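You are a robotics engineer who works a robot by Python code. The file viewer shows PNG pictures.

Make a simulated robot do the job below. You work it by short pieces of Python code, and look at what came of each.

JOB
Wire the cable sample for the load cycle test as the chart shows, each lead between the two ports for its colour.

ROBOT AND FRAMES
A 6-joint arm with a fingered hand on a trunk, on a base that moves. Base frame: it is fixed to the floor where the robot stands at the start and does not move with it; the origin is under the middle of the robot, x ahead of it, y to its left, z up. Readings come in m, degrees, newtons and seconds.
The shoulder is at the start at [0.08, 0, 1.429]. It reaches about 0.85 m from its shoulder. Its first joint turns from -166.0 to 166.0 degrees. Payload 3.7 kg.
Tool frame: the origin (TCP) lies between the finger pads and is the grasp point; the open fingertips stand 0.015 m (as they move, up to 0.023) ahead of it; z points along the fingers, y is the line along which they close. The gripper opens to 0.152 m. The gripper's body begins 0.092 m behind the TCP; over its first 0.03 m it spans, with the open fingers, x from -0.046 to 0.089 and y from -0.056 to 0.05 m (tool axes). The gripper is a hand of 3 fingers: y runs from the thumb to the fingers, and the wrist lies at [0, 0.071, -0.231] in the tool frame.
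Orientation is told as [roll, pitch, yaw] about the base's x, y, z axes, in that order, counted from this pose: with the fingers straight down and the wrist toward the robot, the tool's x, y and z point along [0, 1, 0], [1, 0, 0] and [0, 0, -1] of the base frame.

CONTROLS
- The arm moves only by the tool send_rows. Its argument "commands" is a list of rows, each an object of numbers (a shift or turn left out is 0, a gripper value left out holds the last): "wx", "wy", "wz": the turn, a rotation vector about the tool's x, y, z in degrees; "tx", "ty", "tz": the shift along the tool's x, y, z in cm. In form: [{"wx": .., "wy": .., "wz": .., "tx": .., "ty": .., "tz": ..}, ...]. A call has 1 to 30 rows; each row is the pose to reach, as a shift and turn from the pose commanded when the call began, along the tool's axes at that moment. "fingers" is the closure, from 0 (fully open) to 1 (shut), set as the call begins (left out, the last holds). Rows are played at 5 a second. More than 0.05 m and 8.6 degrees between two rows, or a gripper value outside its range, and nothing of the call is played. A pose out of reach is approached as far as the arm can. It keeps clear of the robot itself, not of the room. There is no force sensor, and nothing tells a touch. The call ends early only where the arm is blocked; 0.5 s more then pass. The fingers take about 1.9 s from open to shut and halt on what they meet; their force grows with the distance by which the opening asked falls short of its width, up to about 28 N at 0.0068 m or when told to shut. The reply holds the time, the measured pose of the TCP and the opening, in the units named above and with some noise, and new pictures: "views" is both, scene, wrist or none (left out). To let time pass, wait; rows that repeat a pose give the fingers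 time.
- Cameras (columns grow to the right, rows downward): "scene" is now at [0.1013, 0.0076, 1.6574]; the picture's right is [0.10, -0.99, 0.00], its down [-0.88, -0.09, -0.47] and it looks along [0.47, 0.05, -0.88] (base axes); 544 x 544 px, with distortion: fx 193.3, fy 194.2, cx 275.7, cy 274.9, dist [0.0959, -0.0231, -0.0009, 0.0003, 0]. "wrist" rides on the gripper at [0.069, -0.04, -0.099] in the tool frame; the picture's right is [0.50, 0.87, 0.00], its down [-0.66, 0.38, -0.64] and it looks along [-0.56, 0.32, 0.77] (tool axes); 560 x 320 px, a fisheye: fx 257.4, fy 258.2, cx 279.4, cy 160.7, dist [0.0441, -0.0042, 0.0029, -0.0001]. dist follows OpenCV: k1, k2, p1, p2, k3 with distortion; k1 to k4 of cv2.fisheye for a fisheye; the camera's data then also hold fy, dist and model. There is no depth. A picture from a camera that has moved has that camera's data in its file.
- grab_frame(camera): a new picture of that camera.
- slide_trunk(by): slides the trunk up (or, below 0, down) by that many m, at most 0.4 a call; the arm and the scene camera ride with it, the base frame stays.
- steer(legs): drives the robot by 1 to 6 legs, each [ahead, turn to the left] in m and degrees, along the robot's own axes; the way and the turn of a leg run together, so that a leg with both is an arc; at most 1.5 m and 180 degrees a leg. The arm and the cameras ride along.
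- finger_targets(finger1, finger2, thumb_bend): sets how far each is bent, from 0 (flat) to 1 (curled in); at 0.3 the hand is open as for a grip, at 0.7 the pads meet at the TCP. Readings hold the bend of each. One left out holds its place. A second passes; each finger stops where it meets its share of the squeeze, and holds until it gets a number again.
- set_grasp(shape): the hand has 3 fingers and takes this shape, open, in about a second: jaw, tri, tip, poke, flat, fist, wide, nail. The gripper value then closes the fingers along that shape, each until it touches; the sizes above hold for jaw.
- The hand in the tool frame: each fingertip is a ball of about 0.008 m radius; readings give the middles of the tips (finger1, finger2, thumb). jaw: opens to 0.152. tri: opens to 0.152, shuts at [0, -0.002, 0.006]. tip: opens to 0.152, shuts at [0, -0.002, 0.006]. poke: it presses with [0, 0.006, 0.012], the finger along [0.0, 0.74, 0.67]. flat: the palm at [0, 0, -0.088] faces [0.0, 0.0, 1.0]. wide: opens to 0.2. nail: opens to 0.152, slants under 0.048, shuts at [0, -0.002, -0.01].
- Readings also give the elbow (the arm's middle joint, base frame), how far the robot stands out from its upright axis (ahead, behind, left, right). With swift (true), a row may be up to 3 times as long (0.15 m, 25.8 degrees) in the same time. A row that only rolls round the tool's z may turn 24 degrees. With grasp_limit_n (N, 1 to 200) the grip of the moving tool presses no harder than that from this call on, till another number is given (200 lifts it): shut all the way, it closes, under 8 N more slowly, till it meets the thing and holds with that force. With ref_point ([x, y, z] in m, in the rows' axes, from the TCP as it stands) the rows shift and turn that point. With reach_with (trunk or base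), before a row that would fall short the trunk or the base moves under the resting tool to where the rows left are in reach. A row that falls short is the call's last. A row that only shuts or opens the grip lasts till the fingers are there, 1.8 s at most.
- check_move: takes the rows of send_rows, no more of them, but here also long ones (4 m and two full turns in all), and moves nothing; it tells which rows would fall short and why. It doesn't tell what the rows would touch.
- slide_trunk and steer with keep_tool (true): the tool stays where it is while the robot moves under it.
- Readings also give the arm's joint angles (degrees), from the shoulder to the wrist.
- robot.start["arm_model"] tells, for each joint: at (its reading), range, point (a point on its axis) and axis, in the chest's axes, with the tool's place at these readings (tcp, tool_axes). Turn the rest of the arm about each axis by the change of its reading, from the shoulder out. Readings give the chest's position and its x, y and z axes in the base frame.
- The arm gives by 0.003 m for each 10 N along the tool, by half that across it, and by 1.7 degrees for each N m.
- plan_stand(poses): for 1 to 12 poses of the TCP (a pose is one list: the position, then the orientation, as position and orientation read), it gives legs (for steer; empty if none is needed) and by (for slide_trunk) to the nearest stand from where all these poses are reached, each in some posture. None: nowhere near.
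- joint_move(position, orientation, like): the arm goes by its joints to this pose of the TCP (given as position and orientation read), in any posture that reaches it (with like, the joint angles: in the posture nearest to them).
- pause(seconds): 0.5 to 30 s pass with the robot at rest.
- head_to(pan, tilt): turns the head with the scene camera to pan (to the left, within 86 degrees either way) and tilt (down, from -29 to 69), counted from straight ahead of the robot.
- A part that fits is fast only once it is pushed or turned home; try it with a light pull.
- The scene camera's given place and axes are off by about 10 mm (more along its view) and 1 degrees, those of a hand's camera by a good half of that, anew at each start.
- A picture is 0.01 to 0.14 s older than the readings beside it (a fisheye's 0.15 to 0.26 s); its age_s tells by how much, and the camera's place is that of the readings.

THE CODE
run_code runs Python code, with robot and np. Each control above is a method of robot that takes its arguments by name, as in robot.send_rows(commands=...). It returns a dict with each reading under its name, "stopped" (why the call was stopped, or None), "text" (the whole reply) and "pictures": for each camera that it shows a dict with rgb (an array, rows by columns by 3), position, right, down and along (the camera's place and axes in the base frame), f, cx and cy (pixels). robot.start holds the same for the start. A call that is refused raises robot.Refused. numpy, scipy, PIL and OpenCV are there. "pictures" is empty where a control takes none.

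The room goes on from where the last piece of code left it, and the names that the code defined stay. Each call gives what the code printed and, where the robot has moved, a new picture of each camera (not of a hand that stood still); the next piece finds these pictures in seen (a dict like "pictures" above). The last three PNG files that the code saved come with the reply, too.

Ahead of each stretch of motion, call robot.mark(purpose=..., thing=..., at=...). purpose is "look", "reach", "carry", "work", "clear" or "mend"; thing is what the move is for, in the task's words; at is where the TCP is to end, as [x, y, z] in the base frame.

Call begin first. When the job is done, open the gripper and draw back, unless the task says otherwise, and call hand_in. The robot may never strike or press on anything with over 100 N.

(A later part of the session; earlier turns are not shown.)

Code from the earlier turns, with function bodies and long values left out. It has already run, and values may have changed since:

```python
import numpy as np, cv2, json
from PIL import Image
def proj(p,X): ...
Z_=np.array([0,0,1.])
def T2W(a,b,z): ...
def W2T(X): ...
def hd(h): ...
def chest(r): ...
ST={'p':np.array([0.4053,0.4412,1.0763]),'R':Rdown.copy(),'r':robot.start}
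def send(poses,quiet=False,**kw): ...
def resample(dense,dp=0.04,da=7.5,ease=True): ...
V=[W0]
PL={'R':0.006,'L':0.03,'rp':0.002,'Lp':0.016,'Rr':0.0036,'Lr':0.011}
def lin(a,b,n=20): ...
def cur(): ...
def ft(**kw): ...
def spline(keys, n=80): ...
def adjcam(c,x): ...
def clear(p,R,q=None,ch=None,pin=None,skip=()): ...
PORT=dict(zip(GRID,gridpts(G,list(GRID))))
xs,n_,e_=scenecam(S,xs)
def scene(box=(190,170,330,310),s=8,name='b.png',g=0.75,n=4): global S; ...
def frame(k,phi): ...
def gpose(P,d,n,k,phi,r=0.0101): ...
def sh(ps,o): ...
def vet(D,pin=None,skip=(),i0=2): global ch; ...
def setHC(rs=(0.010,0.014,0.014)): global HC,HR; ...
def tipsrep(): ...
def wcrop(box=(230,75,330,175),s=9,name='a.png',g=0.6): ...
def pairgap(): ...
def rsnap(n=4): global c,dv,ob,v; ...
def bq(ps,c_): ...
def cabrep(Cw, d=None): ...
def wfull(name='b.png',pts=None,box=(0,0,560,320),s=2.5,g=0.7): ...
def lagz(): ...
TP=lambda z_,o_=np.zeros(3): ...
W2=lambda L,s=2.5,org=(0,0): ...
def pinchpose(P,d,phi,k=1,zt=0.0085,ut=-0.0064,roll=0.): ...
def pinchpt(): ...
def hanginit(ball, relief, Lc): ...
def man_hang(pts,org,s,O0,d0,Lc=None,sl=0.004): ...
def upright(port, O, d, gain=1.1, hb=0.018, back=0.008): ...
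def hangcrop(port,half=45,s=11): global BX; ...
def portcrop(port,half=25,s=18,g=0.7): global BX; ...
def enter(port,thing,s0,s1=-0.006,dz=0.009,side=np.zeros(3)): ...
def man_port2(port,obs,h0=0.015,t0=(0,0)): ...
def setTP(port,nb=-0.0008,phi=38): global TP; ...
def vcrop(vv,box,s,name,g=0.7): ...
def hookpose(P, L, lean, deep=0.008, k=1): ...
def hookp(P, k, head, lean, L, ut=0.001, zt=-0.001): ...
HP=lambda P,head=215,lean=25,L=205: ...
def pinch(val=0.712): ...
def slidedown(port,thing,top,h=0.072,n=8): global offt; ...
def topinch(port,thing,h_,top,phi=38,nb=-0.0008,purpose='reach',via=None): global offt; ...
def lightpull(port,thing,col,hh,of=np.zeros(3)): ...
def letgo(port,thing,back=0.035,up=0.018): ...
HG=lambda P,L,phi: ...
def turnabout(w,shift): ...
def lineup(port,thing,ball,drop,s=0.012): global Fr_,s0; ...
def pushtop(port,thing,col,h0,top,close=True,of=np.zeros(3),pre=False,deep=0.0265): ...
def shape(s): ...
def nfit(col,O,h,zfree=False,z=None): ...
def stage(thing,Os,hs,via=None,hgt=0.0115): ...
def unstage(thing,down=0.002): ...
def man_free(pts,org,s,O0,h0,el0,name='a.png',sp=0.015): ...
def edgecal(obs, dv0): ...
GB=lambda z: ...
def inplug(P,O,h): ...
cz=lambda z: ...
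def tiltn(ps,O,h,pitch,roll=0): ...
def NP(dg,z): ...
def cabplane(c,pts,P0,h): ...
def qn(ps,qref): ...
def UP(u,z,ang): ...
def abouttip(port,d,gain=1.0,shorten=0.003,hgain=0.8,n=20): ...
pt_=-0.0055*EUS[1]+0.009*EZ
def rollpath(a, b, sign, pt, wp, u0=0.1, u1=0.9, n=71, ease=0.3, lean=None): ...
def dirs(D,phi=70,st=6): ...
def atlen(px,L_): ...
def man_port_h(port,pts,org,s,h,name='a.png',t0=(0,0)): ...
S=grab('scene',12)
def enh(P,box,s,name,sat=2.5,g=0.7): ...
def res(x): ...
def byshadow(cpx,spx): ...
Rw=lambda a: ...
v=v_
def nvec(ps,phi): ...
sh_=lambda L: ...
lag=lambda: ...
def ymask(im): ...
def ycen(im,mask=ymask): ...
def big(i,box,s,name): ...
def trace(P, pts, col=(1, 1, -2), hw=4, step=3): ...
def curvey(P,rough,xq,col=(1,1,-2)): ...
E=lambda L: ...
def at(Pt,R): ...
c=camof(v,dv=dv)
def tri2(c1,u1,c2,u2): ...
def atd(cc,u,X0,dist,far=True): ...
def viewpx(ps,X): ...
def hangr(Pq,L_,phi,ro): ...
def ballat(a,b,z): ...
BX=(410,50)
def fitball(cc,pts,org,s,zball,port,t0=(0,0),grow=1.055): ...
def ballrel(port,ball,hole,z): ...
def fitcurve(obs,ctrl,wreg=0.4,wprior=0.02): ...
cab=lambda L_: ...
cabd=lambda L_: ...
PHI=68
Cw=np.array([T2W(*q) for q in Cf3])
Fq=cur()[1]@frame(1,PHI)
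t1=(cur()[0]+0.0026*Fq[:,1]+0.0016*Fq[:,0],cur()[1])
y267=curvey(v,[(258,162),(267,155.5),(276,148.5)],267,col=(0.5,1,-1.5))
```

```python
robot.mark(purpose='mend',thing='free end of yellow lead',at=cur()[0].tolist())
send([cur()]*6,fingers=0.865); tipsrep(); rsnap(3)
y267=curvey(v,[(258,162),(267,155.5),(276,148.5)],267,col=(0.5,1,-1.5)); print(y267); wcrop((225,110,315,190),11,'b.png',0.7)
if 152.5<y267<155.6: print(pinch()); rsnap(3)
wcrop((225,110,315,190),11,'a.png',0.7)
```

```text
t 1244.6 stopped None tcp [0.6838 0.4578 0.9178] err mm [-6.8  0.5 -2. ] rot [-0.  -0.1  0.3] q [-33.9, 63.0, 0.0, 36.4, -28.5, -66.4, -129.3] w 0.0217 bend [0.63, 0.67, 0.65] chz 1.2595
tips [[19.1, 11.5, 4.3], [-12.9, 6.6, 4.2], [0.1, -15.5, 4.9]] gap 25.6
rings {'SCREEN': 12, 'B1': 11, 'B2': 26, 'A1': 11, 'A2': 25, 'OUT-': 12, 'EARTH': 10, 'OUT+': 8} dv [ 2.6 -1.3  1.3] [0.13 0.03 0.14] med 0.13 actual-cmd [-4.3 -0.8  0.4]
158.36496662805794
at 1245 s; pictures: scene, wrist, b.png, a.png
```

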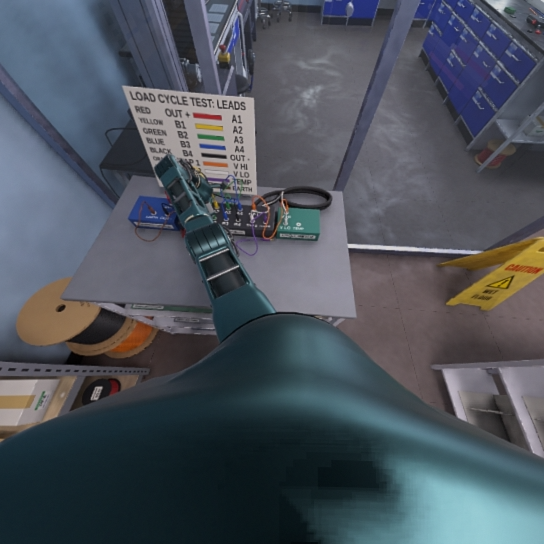

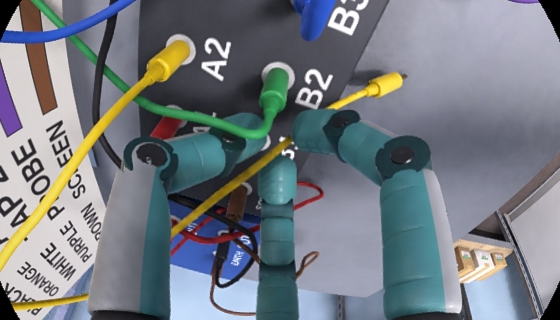

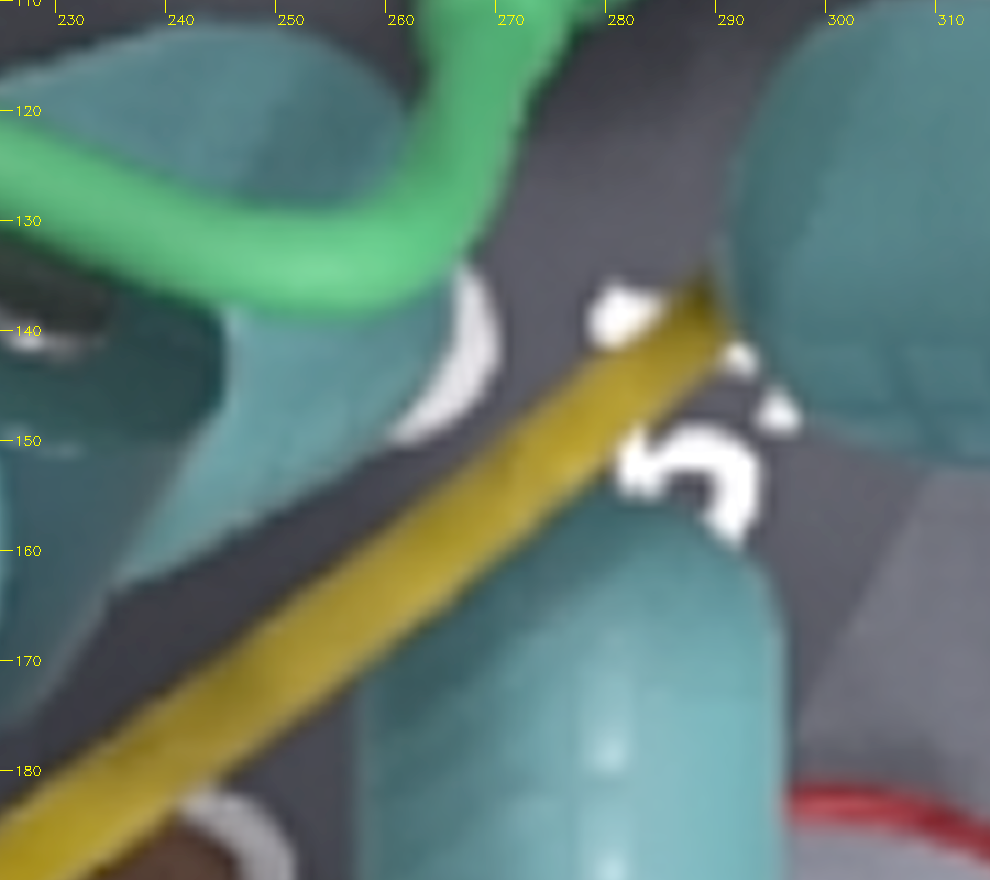

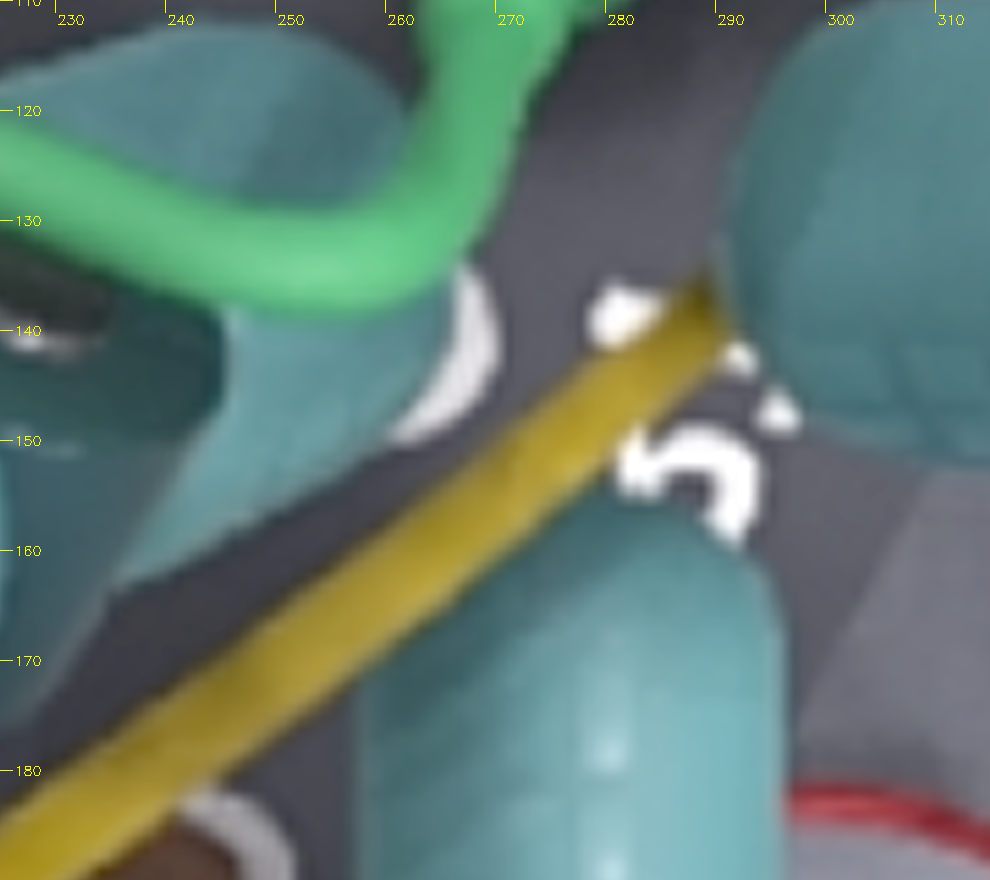

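```python
t1=(cur()[0]+0.0022*Fq[:,1]-0.0002*Fq[:,0],cur()[1]); send([t1]*4); tipsrep(); rsnap(3); cabrep(Cw)
y267=curvey(v,[(258,162),(267,155.5),(276,148.5)],267,col=(0.5,1,-1.5)); print(y267); wcrop((225,110,315,190),11,'a.png',0.7)
```

```text
t 1246.3 stopped None tcp [0.6818 0.4579 0.9192] err mm [-8.   1.2 -2.6] rot [-0.  -0.1  0.3] q [-34.0, 62.7, 0.0, 37.5, -28.3, -67.2, -129.7] w 0.0216 bend [0.64, 0.64, 0.64] chz 1.2595
tips [[17.1, 10.6, 5.7], [-16.6, 9.1, 7.1], [0.3, -19.5, 6.0]] gap 33.2
rings {'SCREEN': 13, 'B1': 11, 'B2': 25, 'A1': 13, 'A2': 25, 'OUT-': 11, 'EARTH': 10, 'OUT+': 7} dv [ 3.8 -1.4  2.1] [0.12 0.01 0.13] med 0.11 actual-cmd [-4.5 -0.   0.6]
cable from pair middle: side 0.5 above -2.9 | tip heights over table [94.9 96.5 97.5] dist [np.float64(18.4), np.float64(16.4), np.float64(17.3)]
152.97621414228533
at 1246 s; pictures: scene, wrist, a.png
```

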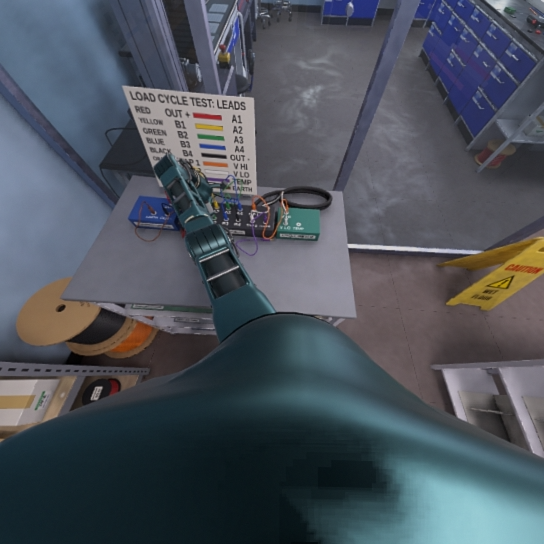

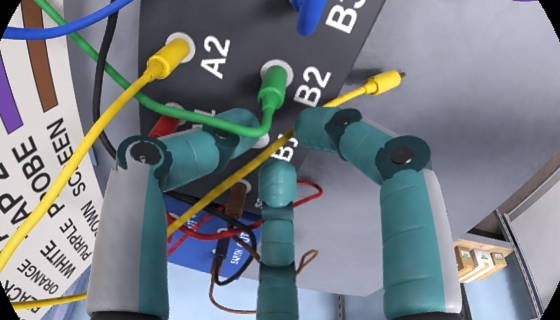

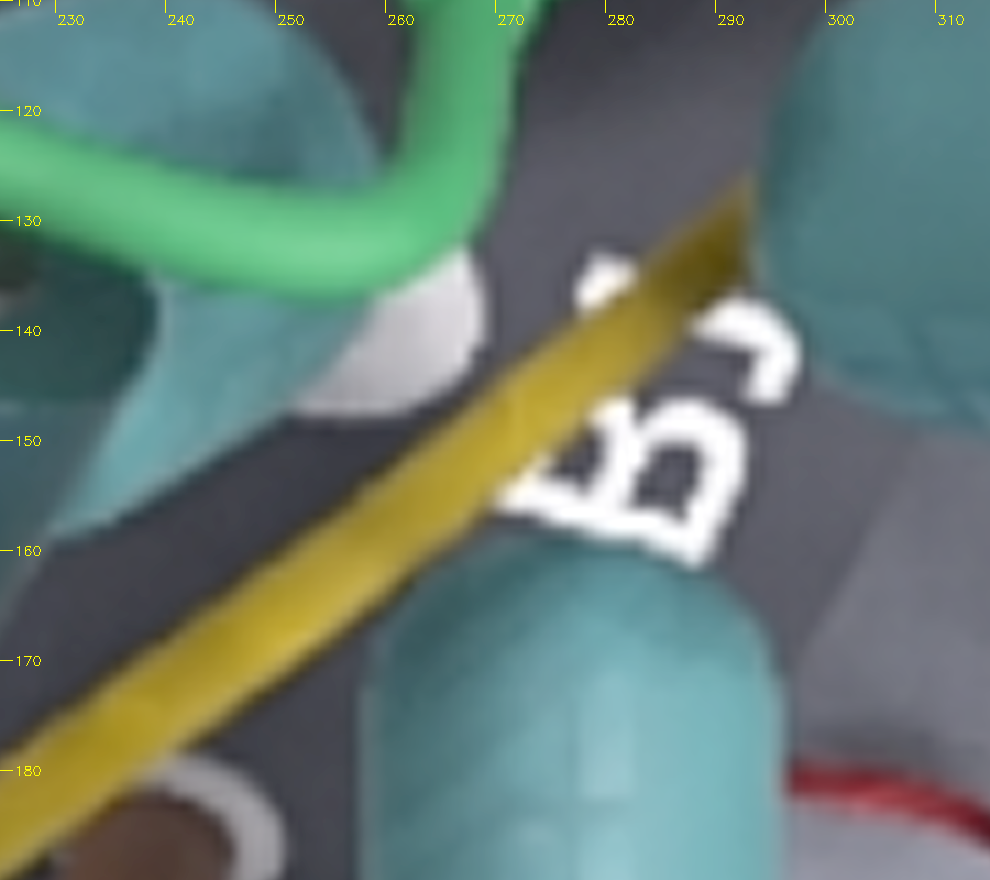

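```python
print(pinch()); rsnap(3); wcrop((225,110,315,190),11,'a.png',0.7)
```

```text
t 1247.2 stopped None tcp [0.6818 0.4579 0.9194] err mm [-8.   1.2 -2.4] rot [-0.  -0.1  0.3] q [-34.0, 62.7, 0.0, 37.5, -28.3, -67.2, -129.7] w 0.0093 bend [0.64, 0.7, 0.69] chz 1.2596
tips r,z [(0.0201, 0.0057), (0.009, 0.0063), (0.0083, 0.0058)]
tips [[17.1, 10.6, 5.7], [-7.1, 5.6, 6.3], [-0.7, -8.3, 5.8]] gap 15.3
0.015310780515702
rings {'SCREEN': 10, 'B2': 26, 'A1': 15, 'A2': 25, 'OUT-': 11, 'EARTH': 10} dv [ 3.9 -1.4  2. ] [0.11 0.01 0.13] med 0.13 actual-cmd [-4.5 -0.1  0.7]
at 1247 s; pictures: scene, wrist, a.png
```

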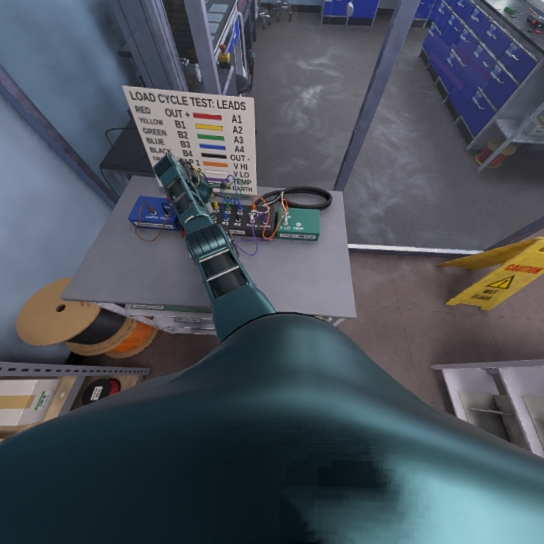

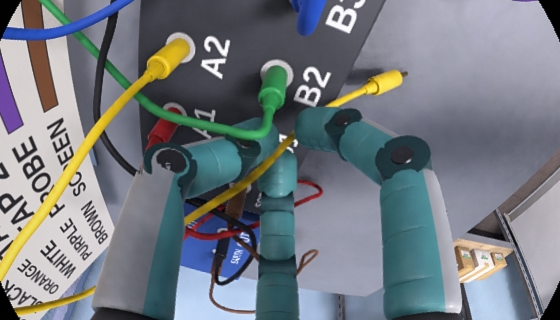

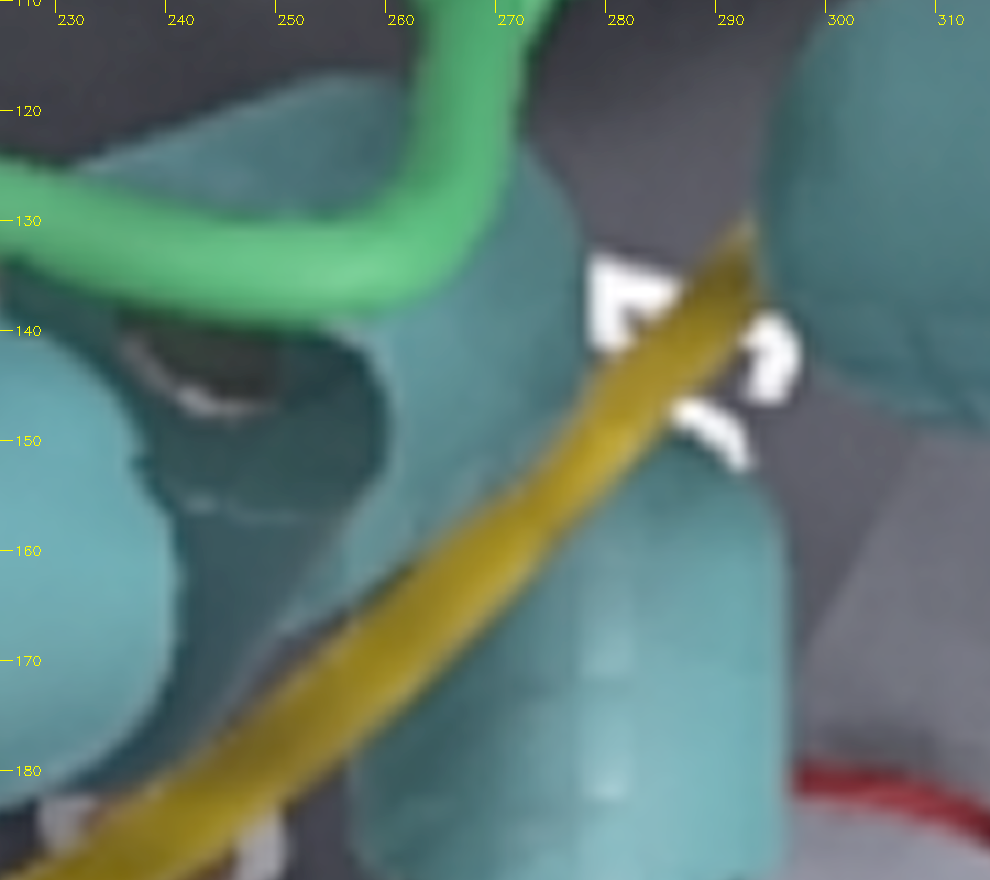

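```python
def gapof(w): t_=np.array(w['r']['fingertips']); return np.linalg.norm(t_[1]-t_[2])*1000,np.hypot(*t_[0,:2])*1000
pairs=[]
for i in range(200,len(V)-1):
    if 'r' not in V[i] or 'r' not in V[i+1]: continue
    g0,r0=gapof(V[i]); g1,r1=gapof(V[i+1])
    if 26<g0<45 and g1<20 and np.linalg.norm(np.array(V[i]['r']['position'])-V[i+1]['r']['position'])<0.004: pairs.append((i,round(g1,1),round(r0)))
print(pairs)
tiles=[]
for i,g1,r0 in pairs[-20:]:
    t=[]
    for j in (i,i+1):
        o=(255*(V[j]['rgb'][125:185,235:305]/255.)**0.65).astype(np.uint8); o=cv2.resize(o,None,fx=3,fy=3,interpolation=cv2.INTER_CUBIC); cv2.drawMarker(o,(int((267-235+0.5)*3),int((154-125+0.5)*3)),(255,0,255),cv2.MARKER_CROSS,6,1); t.append(o)
    o=np.hstack(t); cv2.putText(o,f'{i} {g1} r{r0}',(3,14),0,0.5,(255,255,255),1); tiles.append(o)
while len(tiles)%4: tiles.append(tiles[0]*0)
Image.fromarray(np.vstack([np.hstack(tiles[k:k+4]) for k in range(0,len(tiles),4)])).save('a.png')
```

```text
[(200, np.float64(13.1), 18), (202, np.float64(15.6), 21), (208, np.float64(19.2), 20), (211, np.float64(16.1), 18), (218, np.float64(17.2), 18), (234, np.float64(15.3), 32), (238, np.float64(16.9), 18), (252, np.float64(15.4), 18), (332, np.float64(17.8), 34), (403, np.float64(17.4), 18), (410, np.float64(12.3), 18), (428, np.float64(15.0), 18), (430, np.float64(17.5), 18), (453, np.float64(16.1), 20), (463, np.float64(14.1), 64), (465, np.float64(13.5), 69), (468, np.float64(15.3), 20)]
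at 1247 s; pictures: a.png
```

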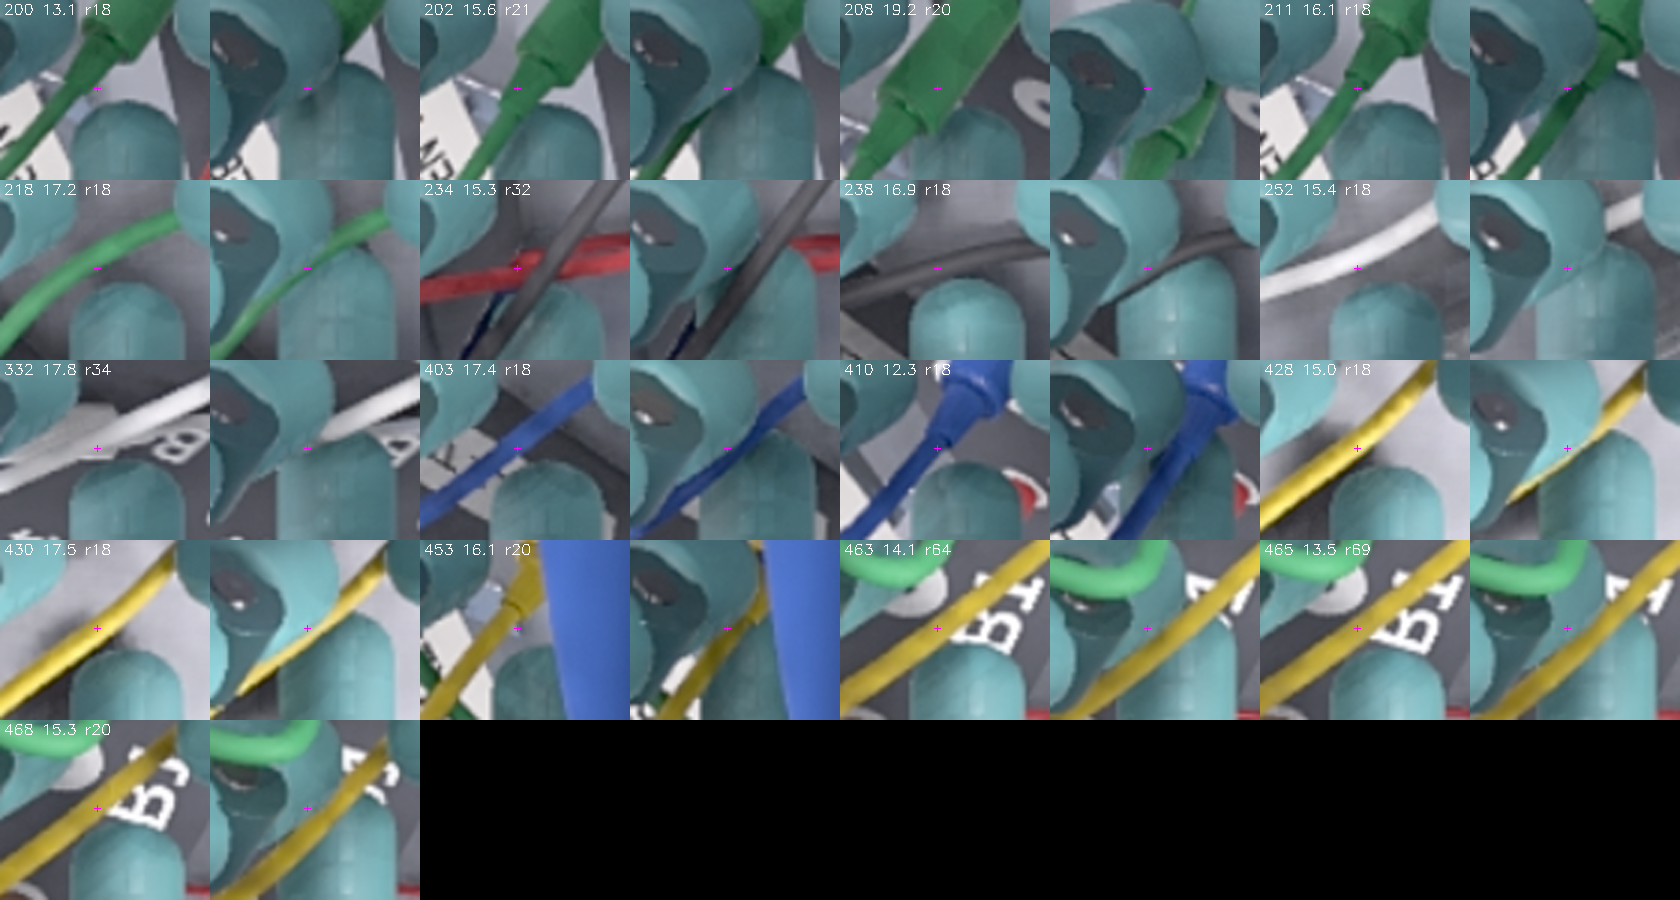

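```python
t1=(cur()[0]+0.0030*Fq[:,1]+0.0011*Fq[:,0],cur()[1]); robot.mark(purpose='mend',thing='free end of yellow lead',at=t1[0].tolist())
send([cur()]*2+[t1]*4,fingers=0.865); tipsrep(); rsnap(3); cabrep(Cw)
y267=curvey(v,[(258,160),(267,153),(276,146.5)],267,col=(0.5,1,-1.5)); print(y267); wcrop((225,110,315,190),11,'b.png',0.7)
if 149.5<y267<153.5 and pairgap()>0.028: print(pinch()); rsnap(3)
wcrop((225,110,315,190),11,'a.png',0.7)
```

```text
t 1248.8 stopped None tcp [0.6829 0.4554 0.9215] err mm [-6.7  0.5 -2.9] rot [-0.  -0.1  0.3] q [-33.8, 62.2, 0.0, 39.2, -28.0, -68.1, -130.5] w 0.0207 bend [0.65, 0.64, 0.65] chz 1.2596
tips [[16.8, 8.8, 6.2], [-16.1, 9.1, 6.3], [0.6, -19.6, 6.3]] gap 33.2
rings {'SCREEN': 12, 'B1': 14, 'B2': 26, 'A1': 12, 'A2': 25, 'OUT-': 10, 'EARTH': 9, 'OUT+': 7} dv [ 3.1 -3.2  1.4] [0.08 0.03 0.2 ] med 0.12 actual-cmd [-4.3 -0.7  0.8]
cable from pair middle: side 2.3 above -6.7 | tip heights over table [ 97.4 100.1 100.1] dist [np.float64(21.0), np.float64(15.7), np.float64(20.1)]
155.08077888669973
at 1249 s; pictures: scene, wrist, b.png, a.png
```

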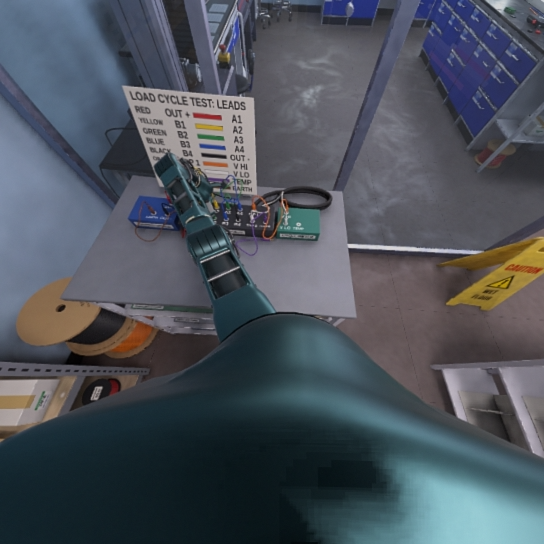

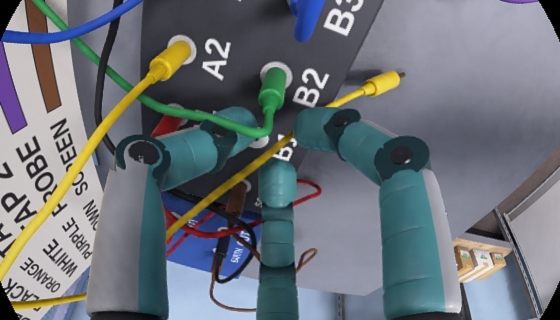

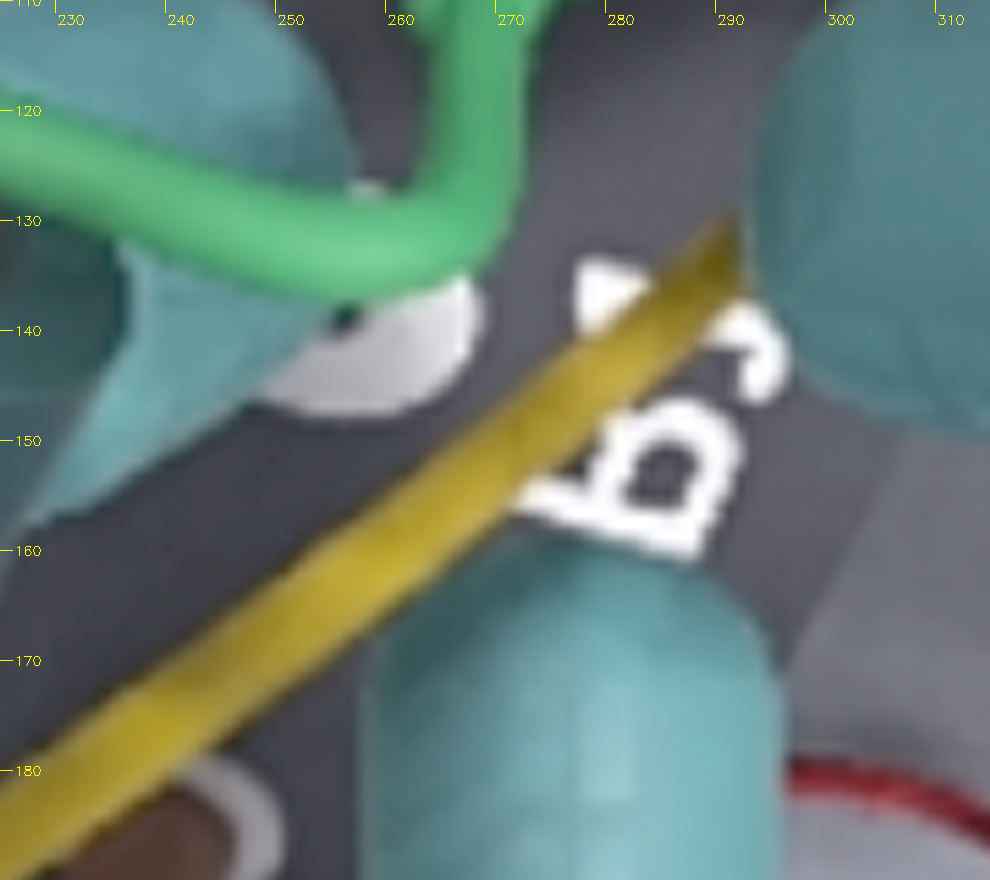

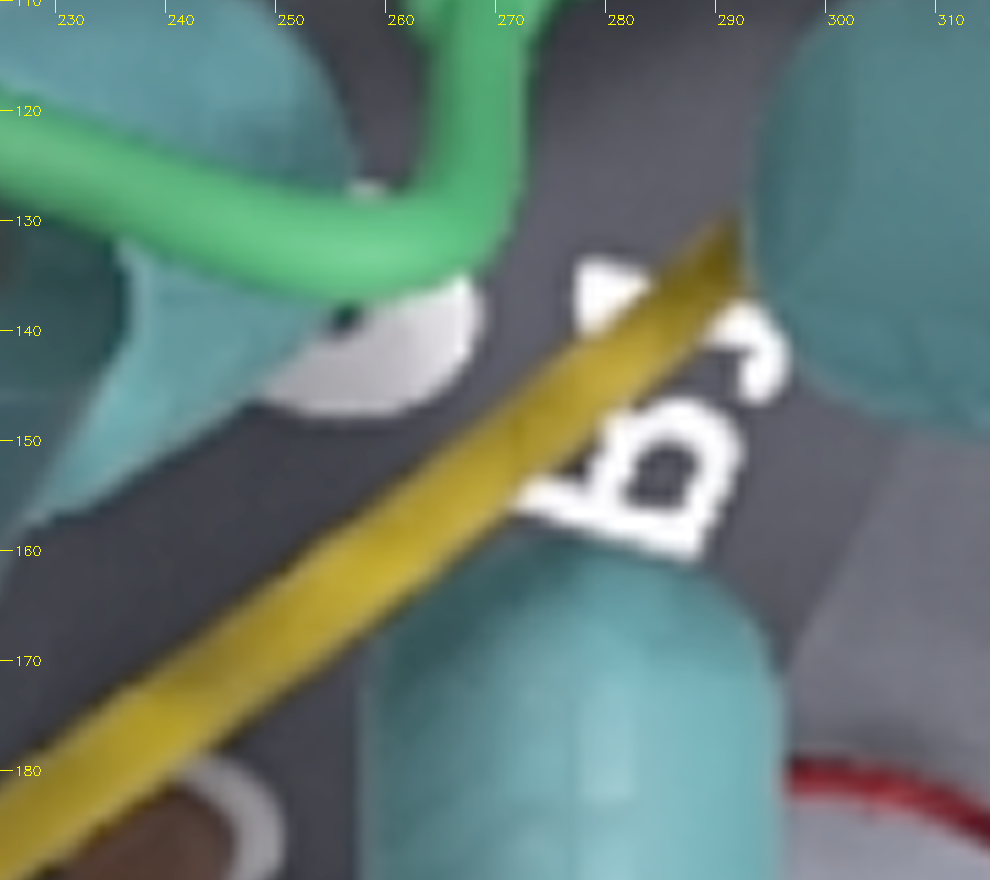

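```python
t1=(cur()[0]+0.0013*Fq[:,1]-0.0002*Fq[:,0],cur()[1]); send([t1]*3); rsnap(3); cabrep(Cw)
y267=curvey(v,[(258,160),(267,153),(276,146.5)],267,col=(0.5,1,-1.5)); print(y267)
if 150<y267<155.5: print(pinch()); rsnap(3)
wcrop((225,110,315,190),11,'a.png',0.7)
```

```text
t 1249.5 stopped None tcp [0.683  0.4552 0.9236] err mm [-6.1  0.7 -2. ] rot [-0.  -0.1  0.3] q [-33.8, 62.3, 0.0, 39.0, -28.0, -68.1, -130.5] w 0.0197 bend [0.65, 0.64, 0.65] chz 1.2595
rings {'SCREEN': 11, 'B1': 11, 'B2': 26, 'A1': 13, 'A2': 25, 'OUT-': 8, 'EARTH': 10, 'OUT+': 4} dv [ 2.2 -1.3  2.4] [ 0.11 -0.03  0.25] med 0.12 actual-cmd [-3.5 -0.   0.7]
cable from pair middle: side 1.4 above -7.2 | tip heights over table [ 98.4 101.1 100.7] dist [np.float64(21.5), np.float64(16.1), np.float64(18.5)]
154.05584107812268
t 1250.4 stopped None tcp [0.6829 0.4552 0.9236] err mm [-6.2  0.6 -2. ] rot [-0.  -0.1  0.3] q [-33.8, 62.3, 0.0, 39.1, -28.0, -68.2, -130.5] w 0.0096 bend [0.65, 0.68, 0.7] chz 1.2596
tips r,z [(0.019, 0.0062), (0.0101, 0.0076), (0.0088, 0.0065)]
tips [[16.8, 8.8, 6.2], [-8.6, 5.3, 7.6], [-0.1, -8.8, 6.5]] gap 16.5
0.016500606049475883
rings {'SCREEN': 10, 'B2': 25, 'A1': 14, 'A2': 25, 'OUT-': 7, 'EARTH': 11} dv [ 2.2 -1.3  2.3] [ 0.13 -0.02  0.25] med 0.13 actual-cmd [-3.6 -0.1  0.7]
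at 1250 s; pictures: scene, wrist, a.png
```

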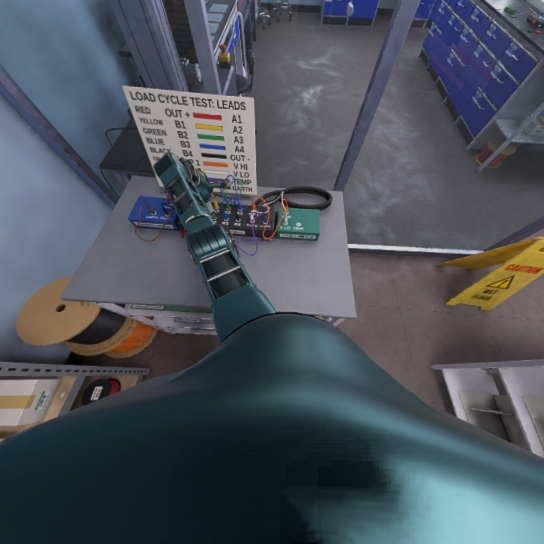

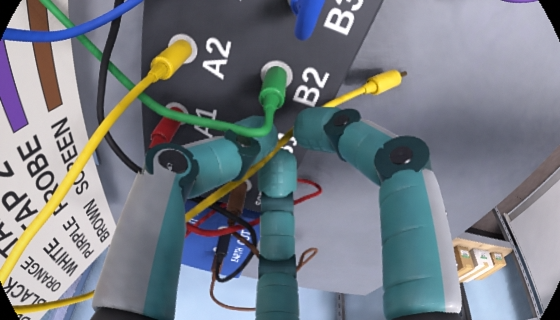

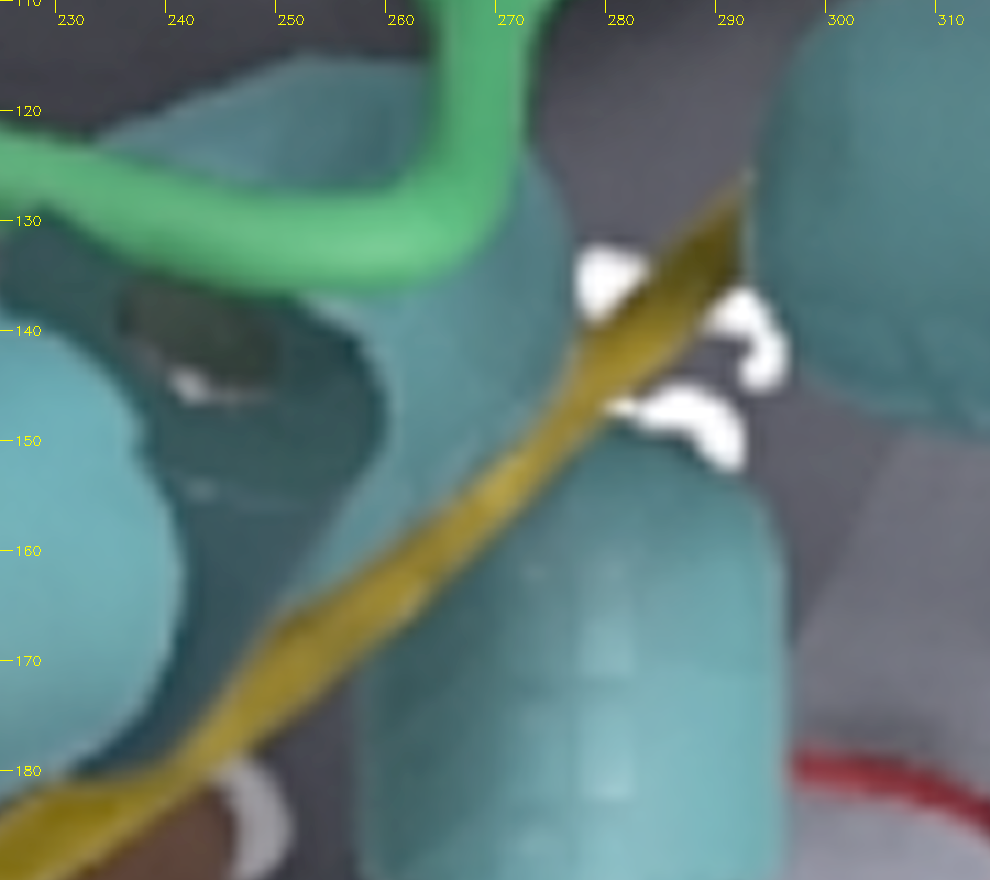

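```python
ch=chest(ST['r']); LP=0.124
for L_ in (185,195,205):
    pr=gpose(PORT['B1']+0.035*Z_,-Z_,hd(L_),1,38,0.0105); setHC((0.018,0.010,0.010)); print(L_,bq(hangr(PORT['B1']+(LP+0.04)*Z_,L_,54,-6),ch),bq(pr,ch),clear(*pr))
LL=196; off=T2W(-0.005,0,0.0)
b_=sh(hangr(PORT['B1']+(LP+0.016+0.028)*Z_+T2W(-0.012,-0.008,0),LL,54,-6),off); li=lin(cur(),b_,11)
def atR(Pt,R): return (T2W(*Pt)-off-R@pt_,R)
keys=[cur(),atR((0.678,0.462,0.950),li[1][1]),atR((0.655,0.465,0.995),li[4][1]),atR((0.652,0.472,1.035),li[8][1]),b_]; D=spline(keys); vet(D); dirs(D,68,10)
print(viewpx(sh(b_,-off),PORT['B1'])[0])
```

```text
185 (33, [60, -82, -73]) (34, [36, -79, -61]) {'table': (63, 0), 'box': (10, 0), 'chart': (119, 12), 'plugs': (13, 14)}
195 (42, [74, -73, -83]) (42, [54, -73, -76]) {'table': (63, 0), 'box': (10, 0), 'chart': (115, 14), 'plugs': (14, 14)}
205 (50, [83, -65, -92]) (50, [64, -65, -87]) {'table': (63, 0), 'box': (10, 0), 'chart': (111, 14), 'plugs': (15, 14)}
q end [-46.  43.   0.  79. -70. -73. -86.] margin 31.4 min|q6| 66.0 {'table': (89, 0, 2), 'box': (36, 0, 2), 'chart': (83, 16, 2), 'plugs': (5, 12, 2)}
0 [0.693 0.459 0.917] dir -132 -28
10 [0.688 0.461 0.937] dir -133 -30
20 [0.68  0.462 0.957] dir -134 -34
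30 [0.667 0.463 0.977] dir -136 -40
40 [0.66  0.465 0.997] dir -138 -47
50 [0.658 0.47  1.019] dir -141 -56
60 [0.657 0.472 1.034] dir -142 -65
70 [0.667 0.475 1.039] dir -142 -71
[[413.1235  34.6699]]
at 1250 s; pictures: none, as the robot has not moved
```

```python
robot.mark(purpose='carry',thing='yellow lead to B1',at=b_[0].tolist()); rs=resample(D,dp=0.011,da=4.5); print(len(rs)); send(rs+[b_]*min(7,30-len(rs))); tipsrep(); rsnap(5); wfull('b.png'); hangcrop('B1',35,14)
```

```text
18
t 1255.5 stopped None tcp [0.6728 0.4759 1.0412] err mm [-6.4 -1.  -0.7] rot [ 0.2 -0.4  0.6] q [-46.5, 41.3, 0.0, 81.7, -69.3, -73.3, -86.8] w 0.0095 bend [0.65, 0.68, 0.7] chz 1.2595
tips [[16.8, 8.8, 6.2], [-8.6, 5.3, 7.6], [-0.1, -8.8, 6.5]] gap 16.5
rings {'SCREEN': 26, 'B1': 35, 'A1': 25, 'OUT+': 12} dv [-2.   0.   0.1] [ 0.15 -0.05  0.14] med 0.11 actual-cmd [-8.3 -0.7 -0.4]
(np.int64(358), np.int64(11))
at 1256 s; pictures: scene, wrist, b.png, a.png
```

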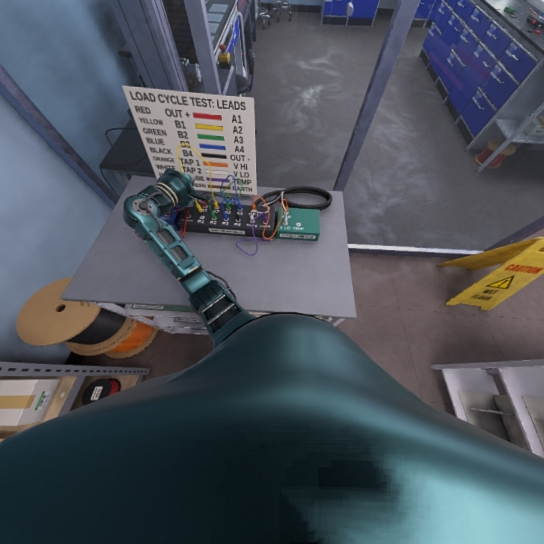

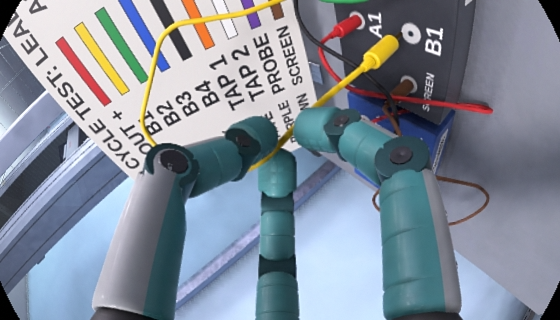

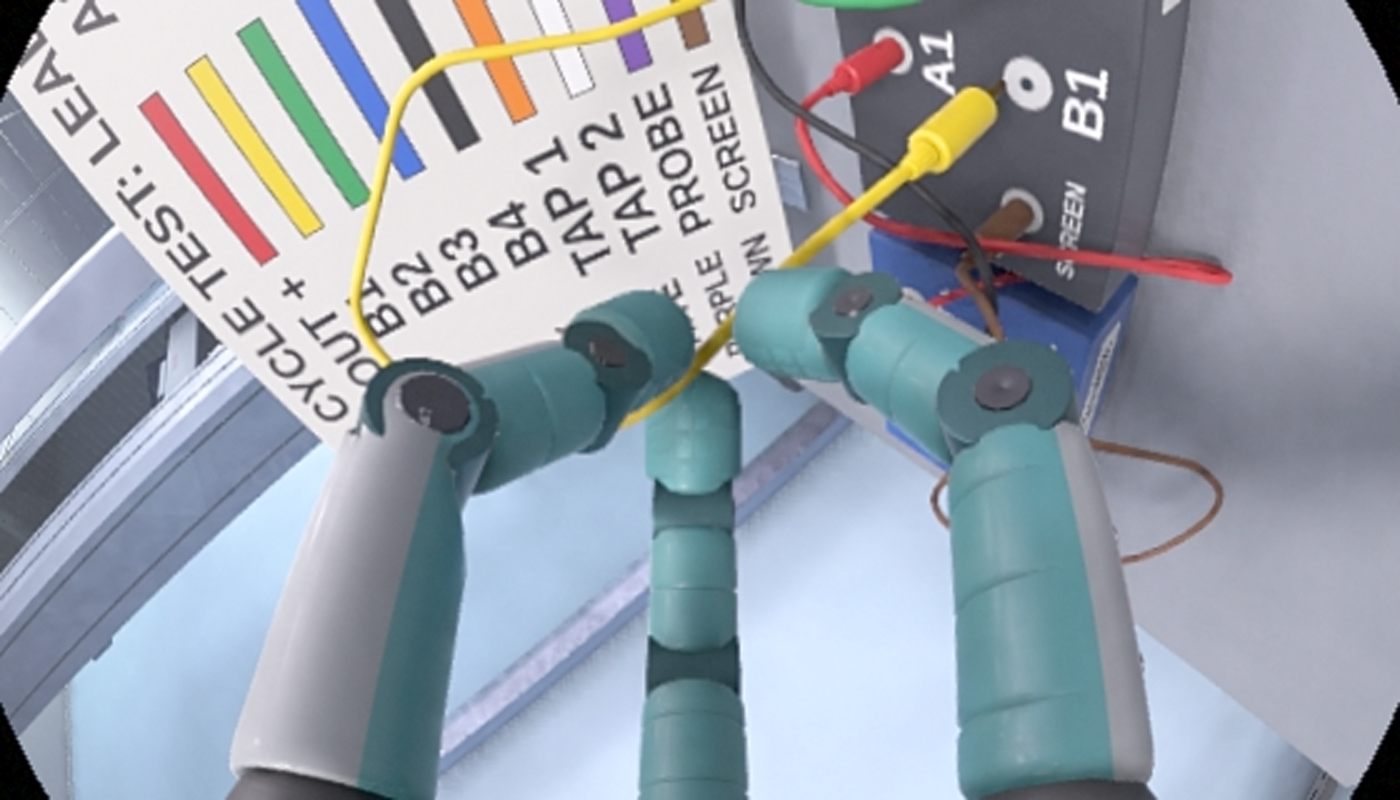

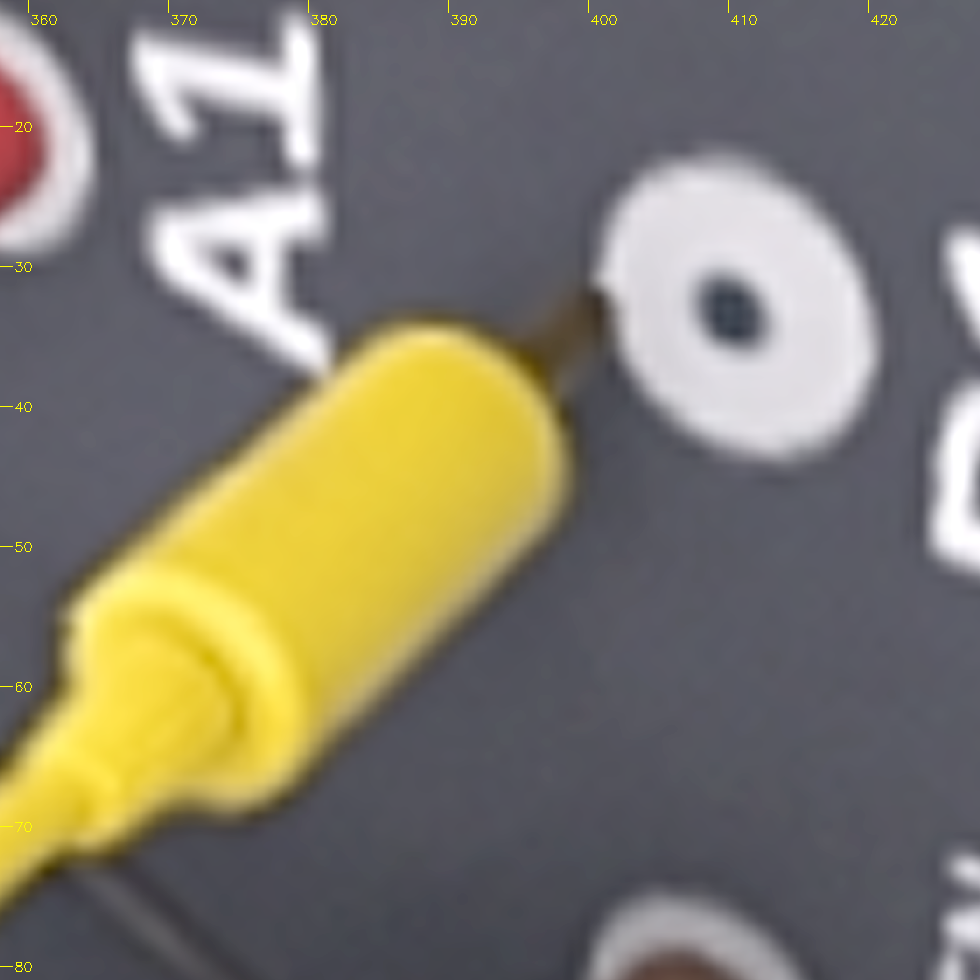

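```python
rsnap(5); hangcrop('B1',35,14)
PL0=dict(PL); PL['R']=PL0['R']*1.055
O,d=man_hang({'side':[(320,385),(230,470),(135,555),(500,570),(410,660),(330,742)],'front':[(380,335),(430,322),(490,342),(545,395),(572,455),(558,510)],'back':[(70,610),(110,572),(170,565),(250,615),(305,700),(300,770),(240,815)],'apex':[(590,285),(608,297),(612,320)],'rel':[(45,735),(90,750),(125,795),(115,840)]},BX,14,atlen((390,43),0.124),-Z_,Lc=0.124,sl=0.003)
PL.update(PL0); scene((185,190,220,225),26,'b.png',0.8,12); Sc=adjcam(S,xs); print(proj(Sc,np.array([O-0.0283*d,O,O+0.018*d,PORT['B1'],PORT['B2'],PORT['A2']])).round(1)); print('ball',W2T(O+0.0162*d-PORT['B1'])*1000,'drop',pinchpt()[2]-(O+0.0162*d)[2])
```

```text
rings {'SCREEN': 26, 'B1': 35, 'A1': 25, 'OUT+': 12} dv [-2.   0.   0.1] [ 0.14 -0.05  0.14] med 0.11 actual-cmd [-8.3 -0.7 -0.5]
(np.int64(358), np.int64(11))
manfit [-2.9 -1.1  2.8  9.5 -1.7] sd [1.  0.3 1.3 0.7 0.8] rms 0.2
O [0.6882 0.475  0.9197] from pinch [ 0.0071 -0.0041 -0.1209] 0.1212 tilt [ 5.4 -1. ]
[[197.7 204.4]
 [200.5 209.7]
 [202.2 212.8]
 [201.7 216.5]
 [213.8 217.5]
 [216.6 206.9]]
ball [ -6.6391 -12.9724  30.5401] drop 0.137063990847487
at 1256 s; pictures: a.png, b.png
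```

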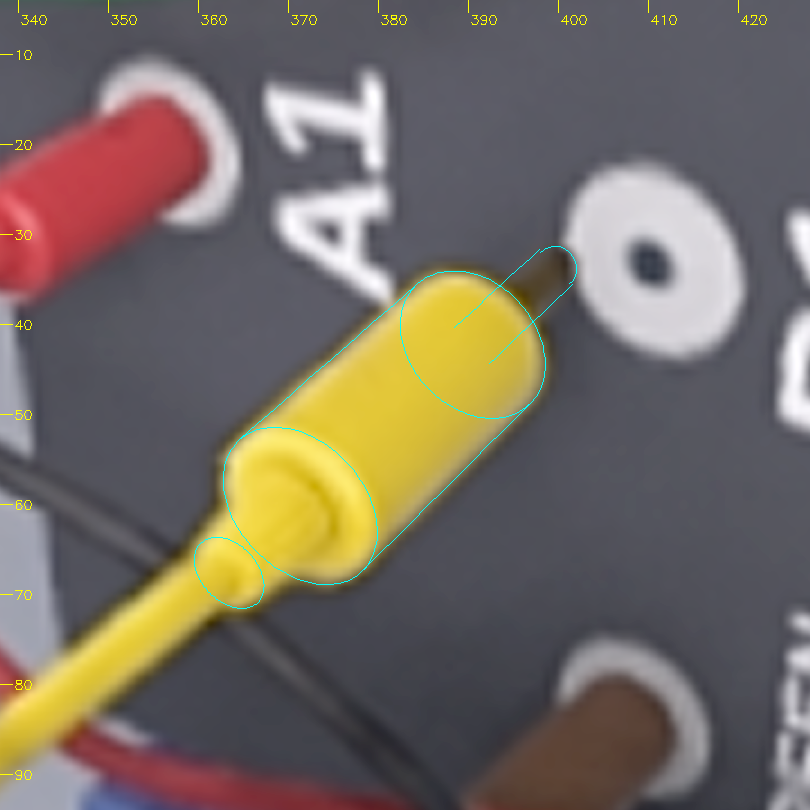

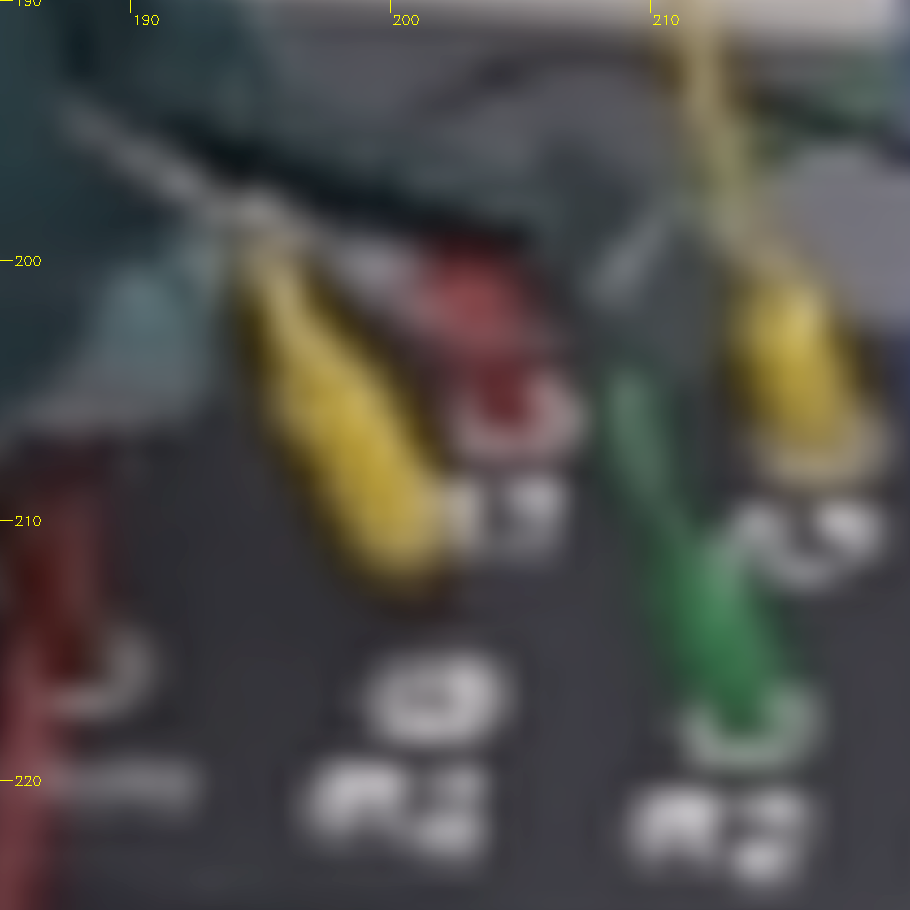

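```python
import inspect
rsnap(4); wfull('b.png'); wcrop((370,5,440,65),14,'a.png',0.8)
print(proj(c,PORT['B1']))
```

```text
rings {'SCREEN': 26, 'B1': 35, 'A1': 25, 'OUT+': 12} dv [-2.   0.   0.1] [ 0.14 -0.04  0.14] med 0.11 actual-cmd [-8.3 -0.7 -0.4]
[[410.4458  33.0298]]
at 1256 s; pictures: b.png, a.png
```

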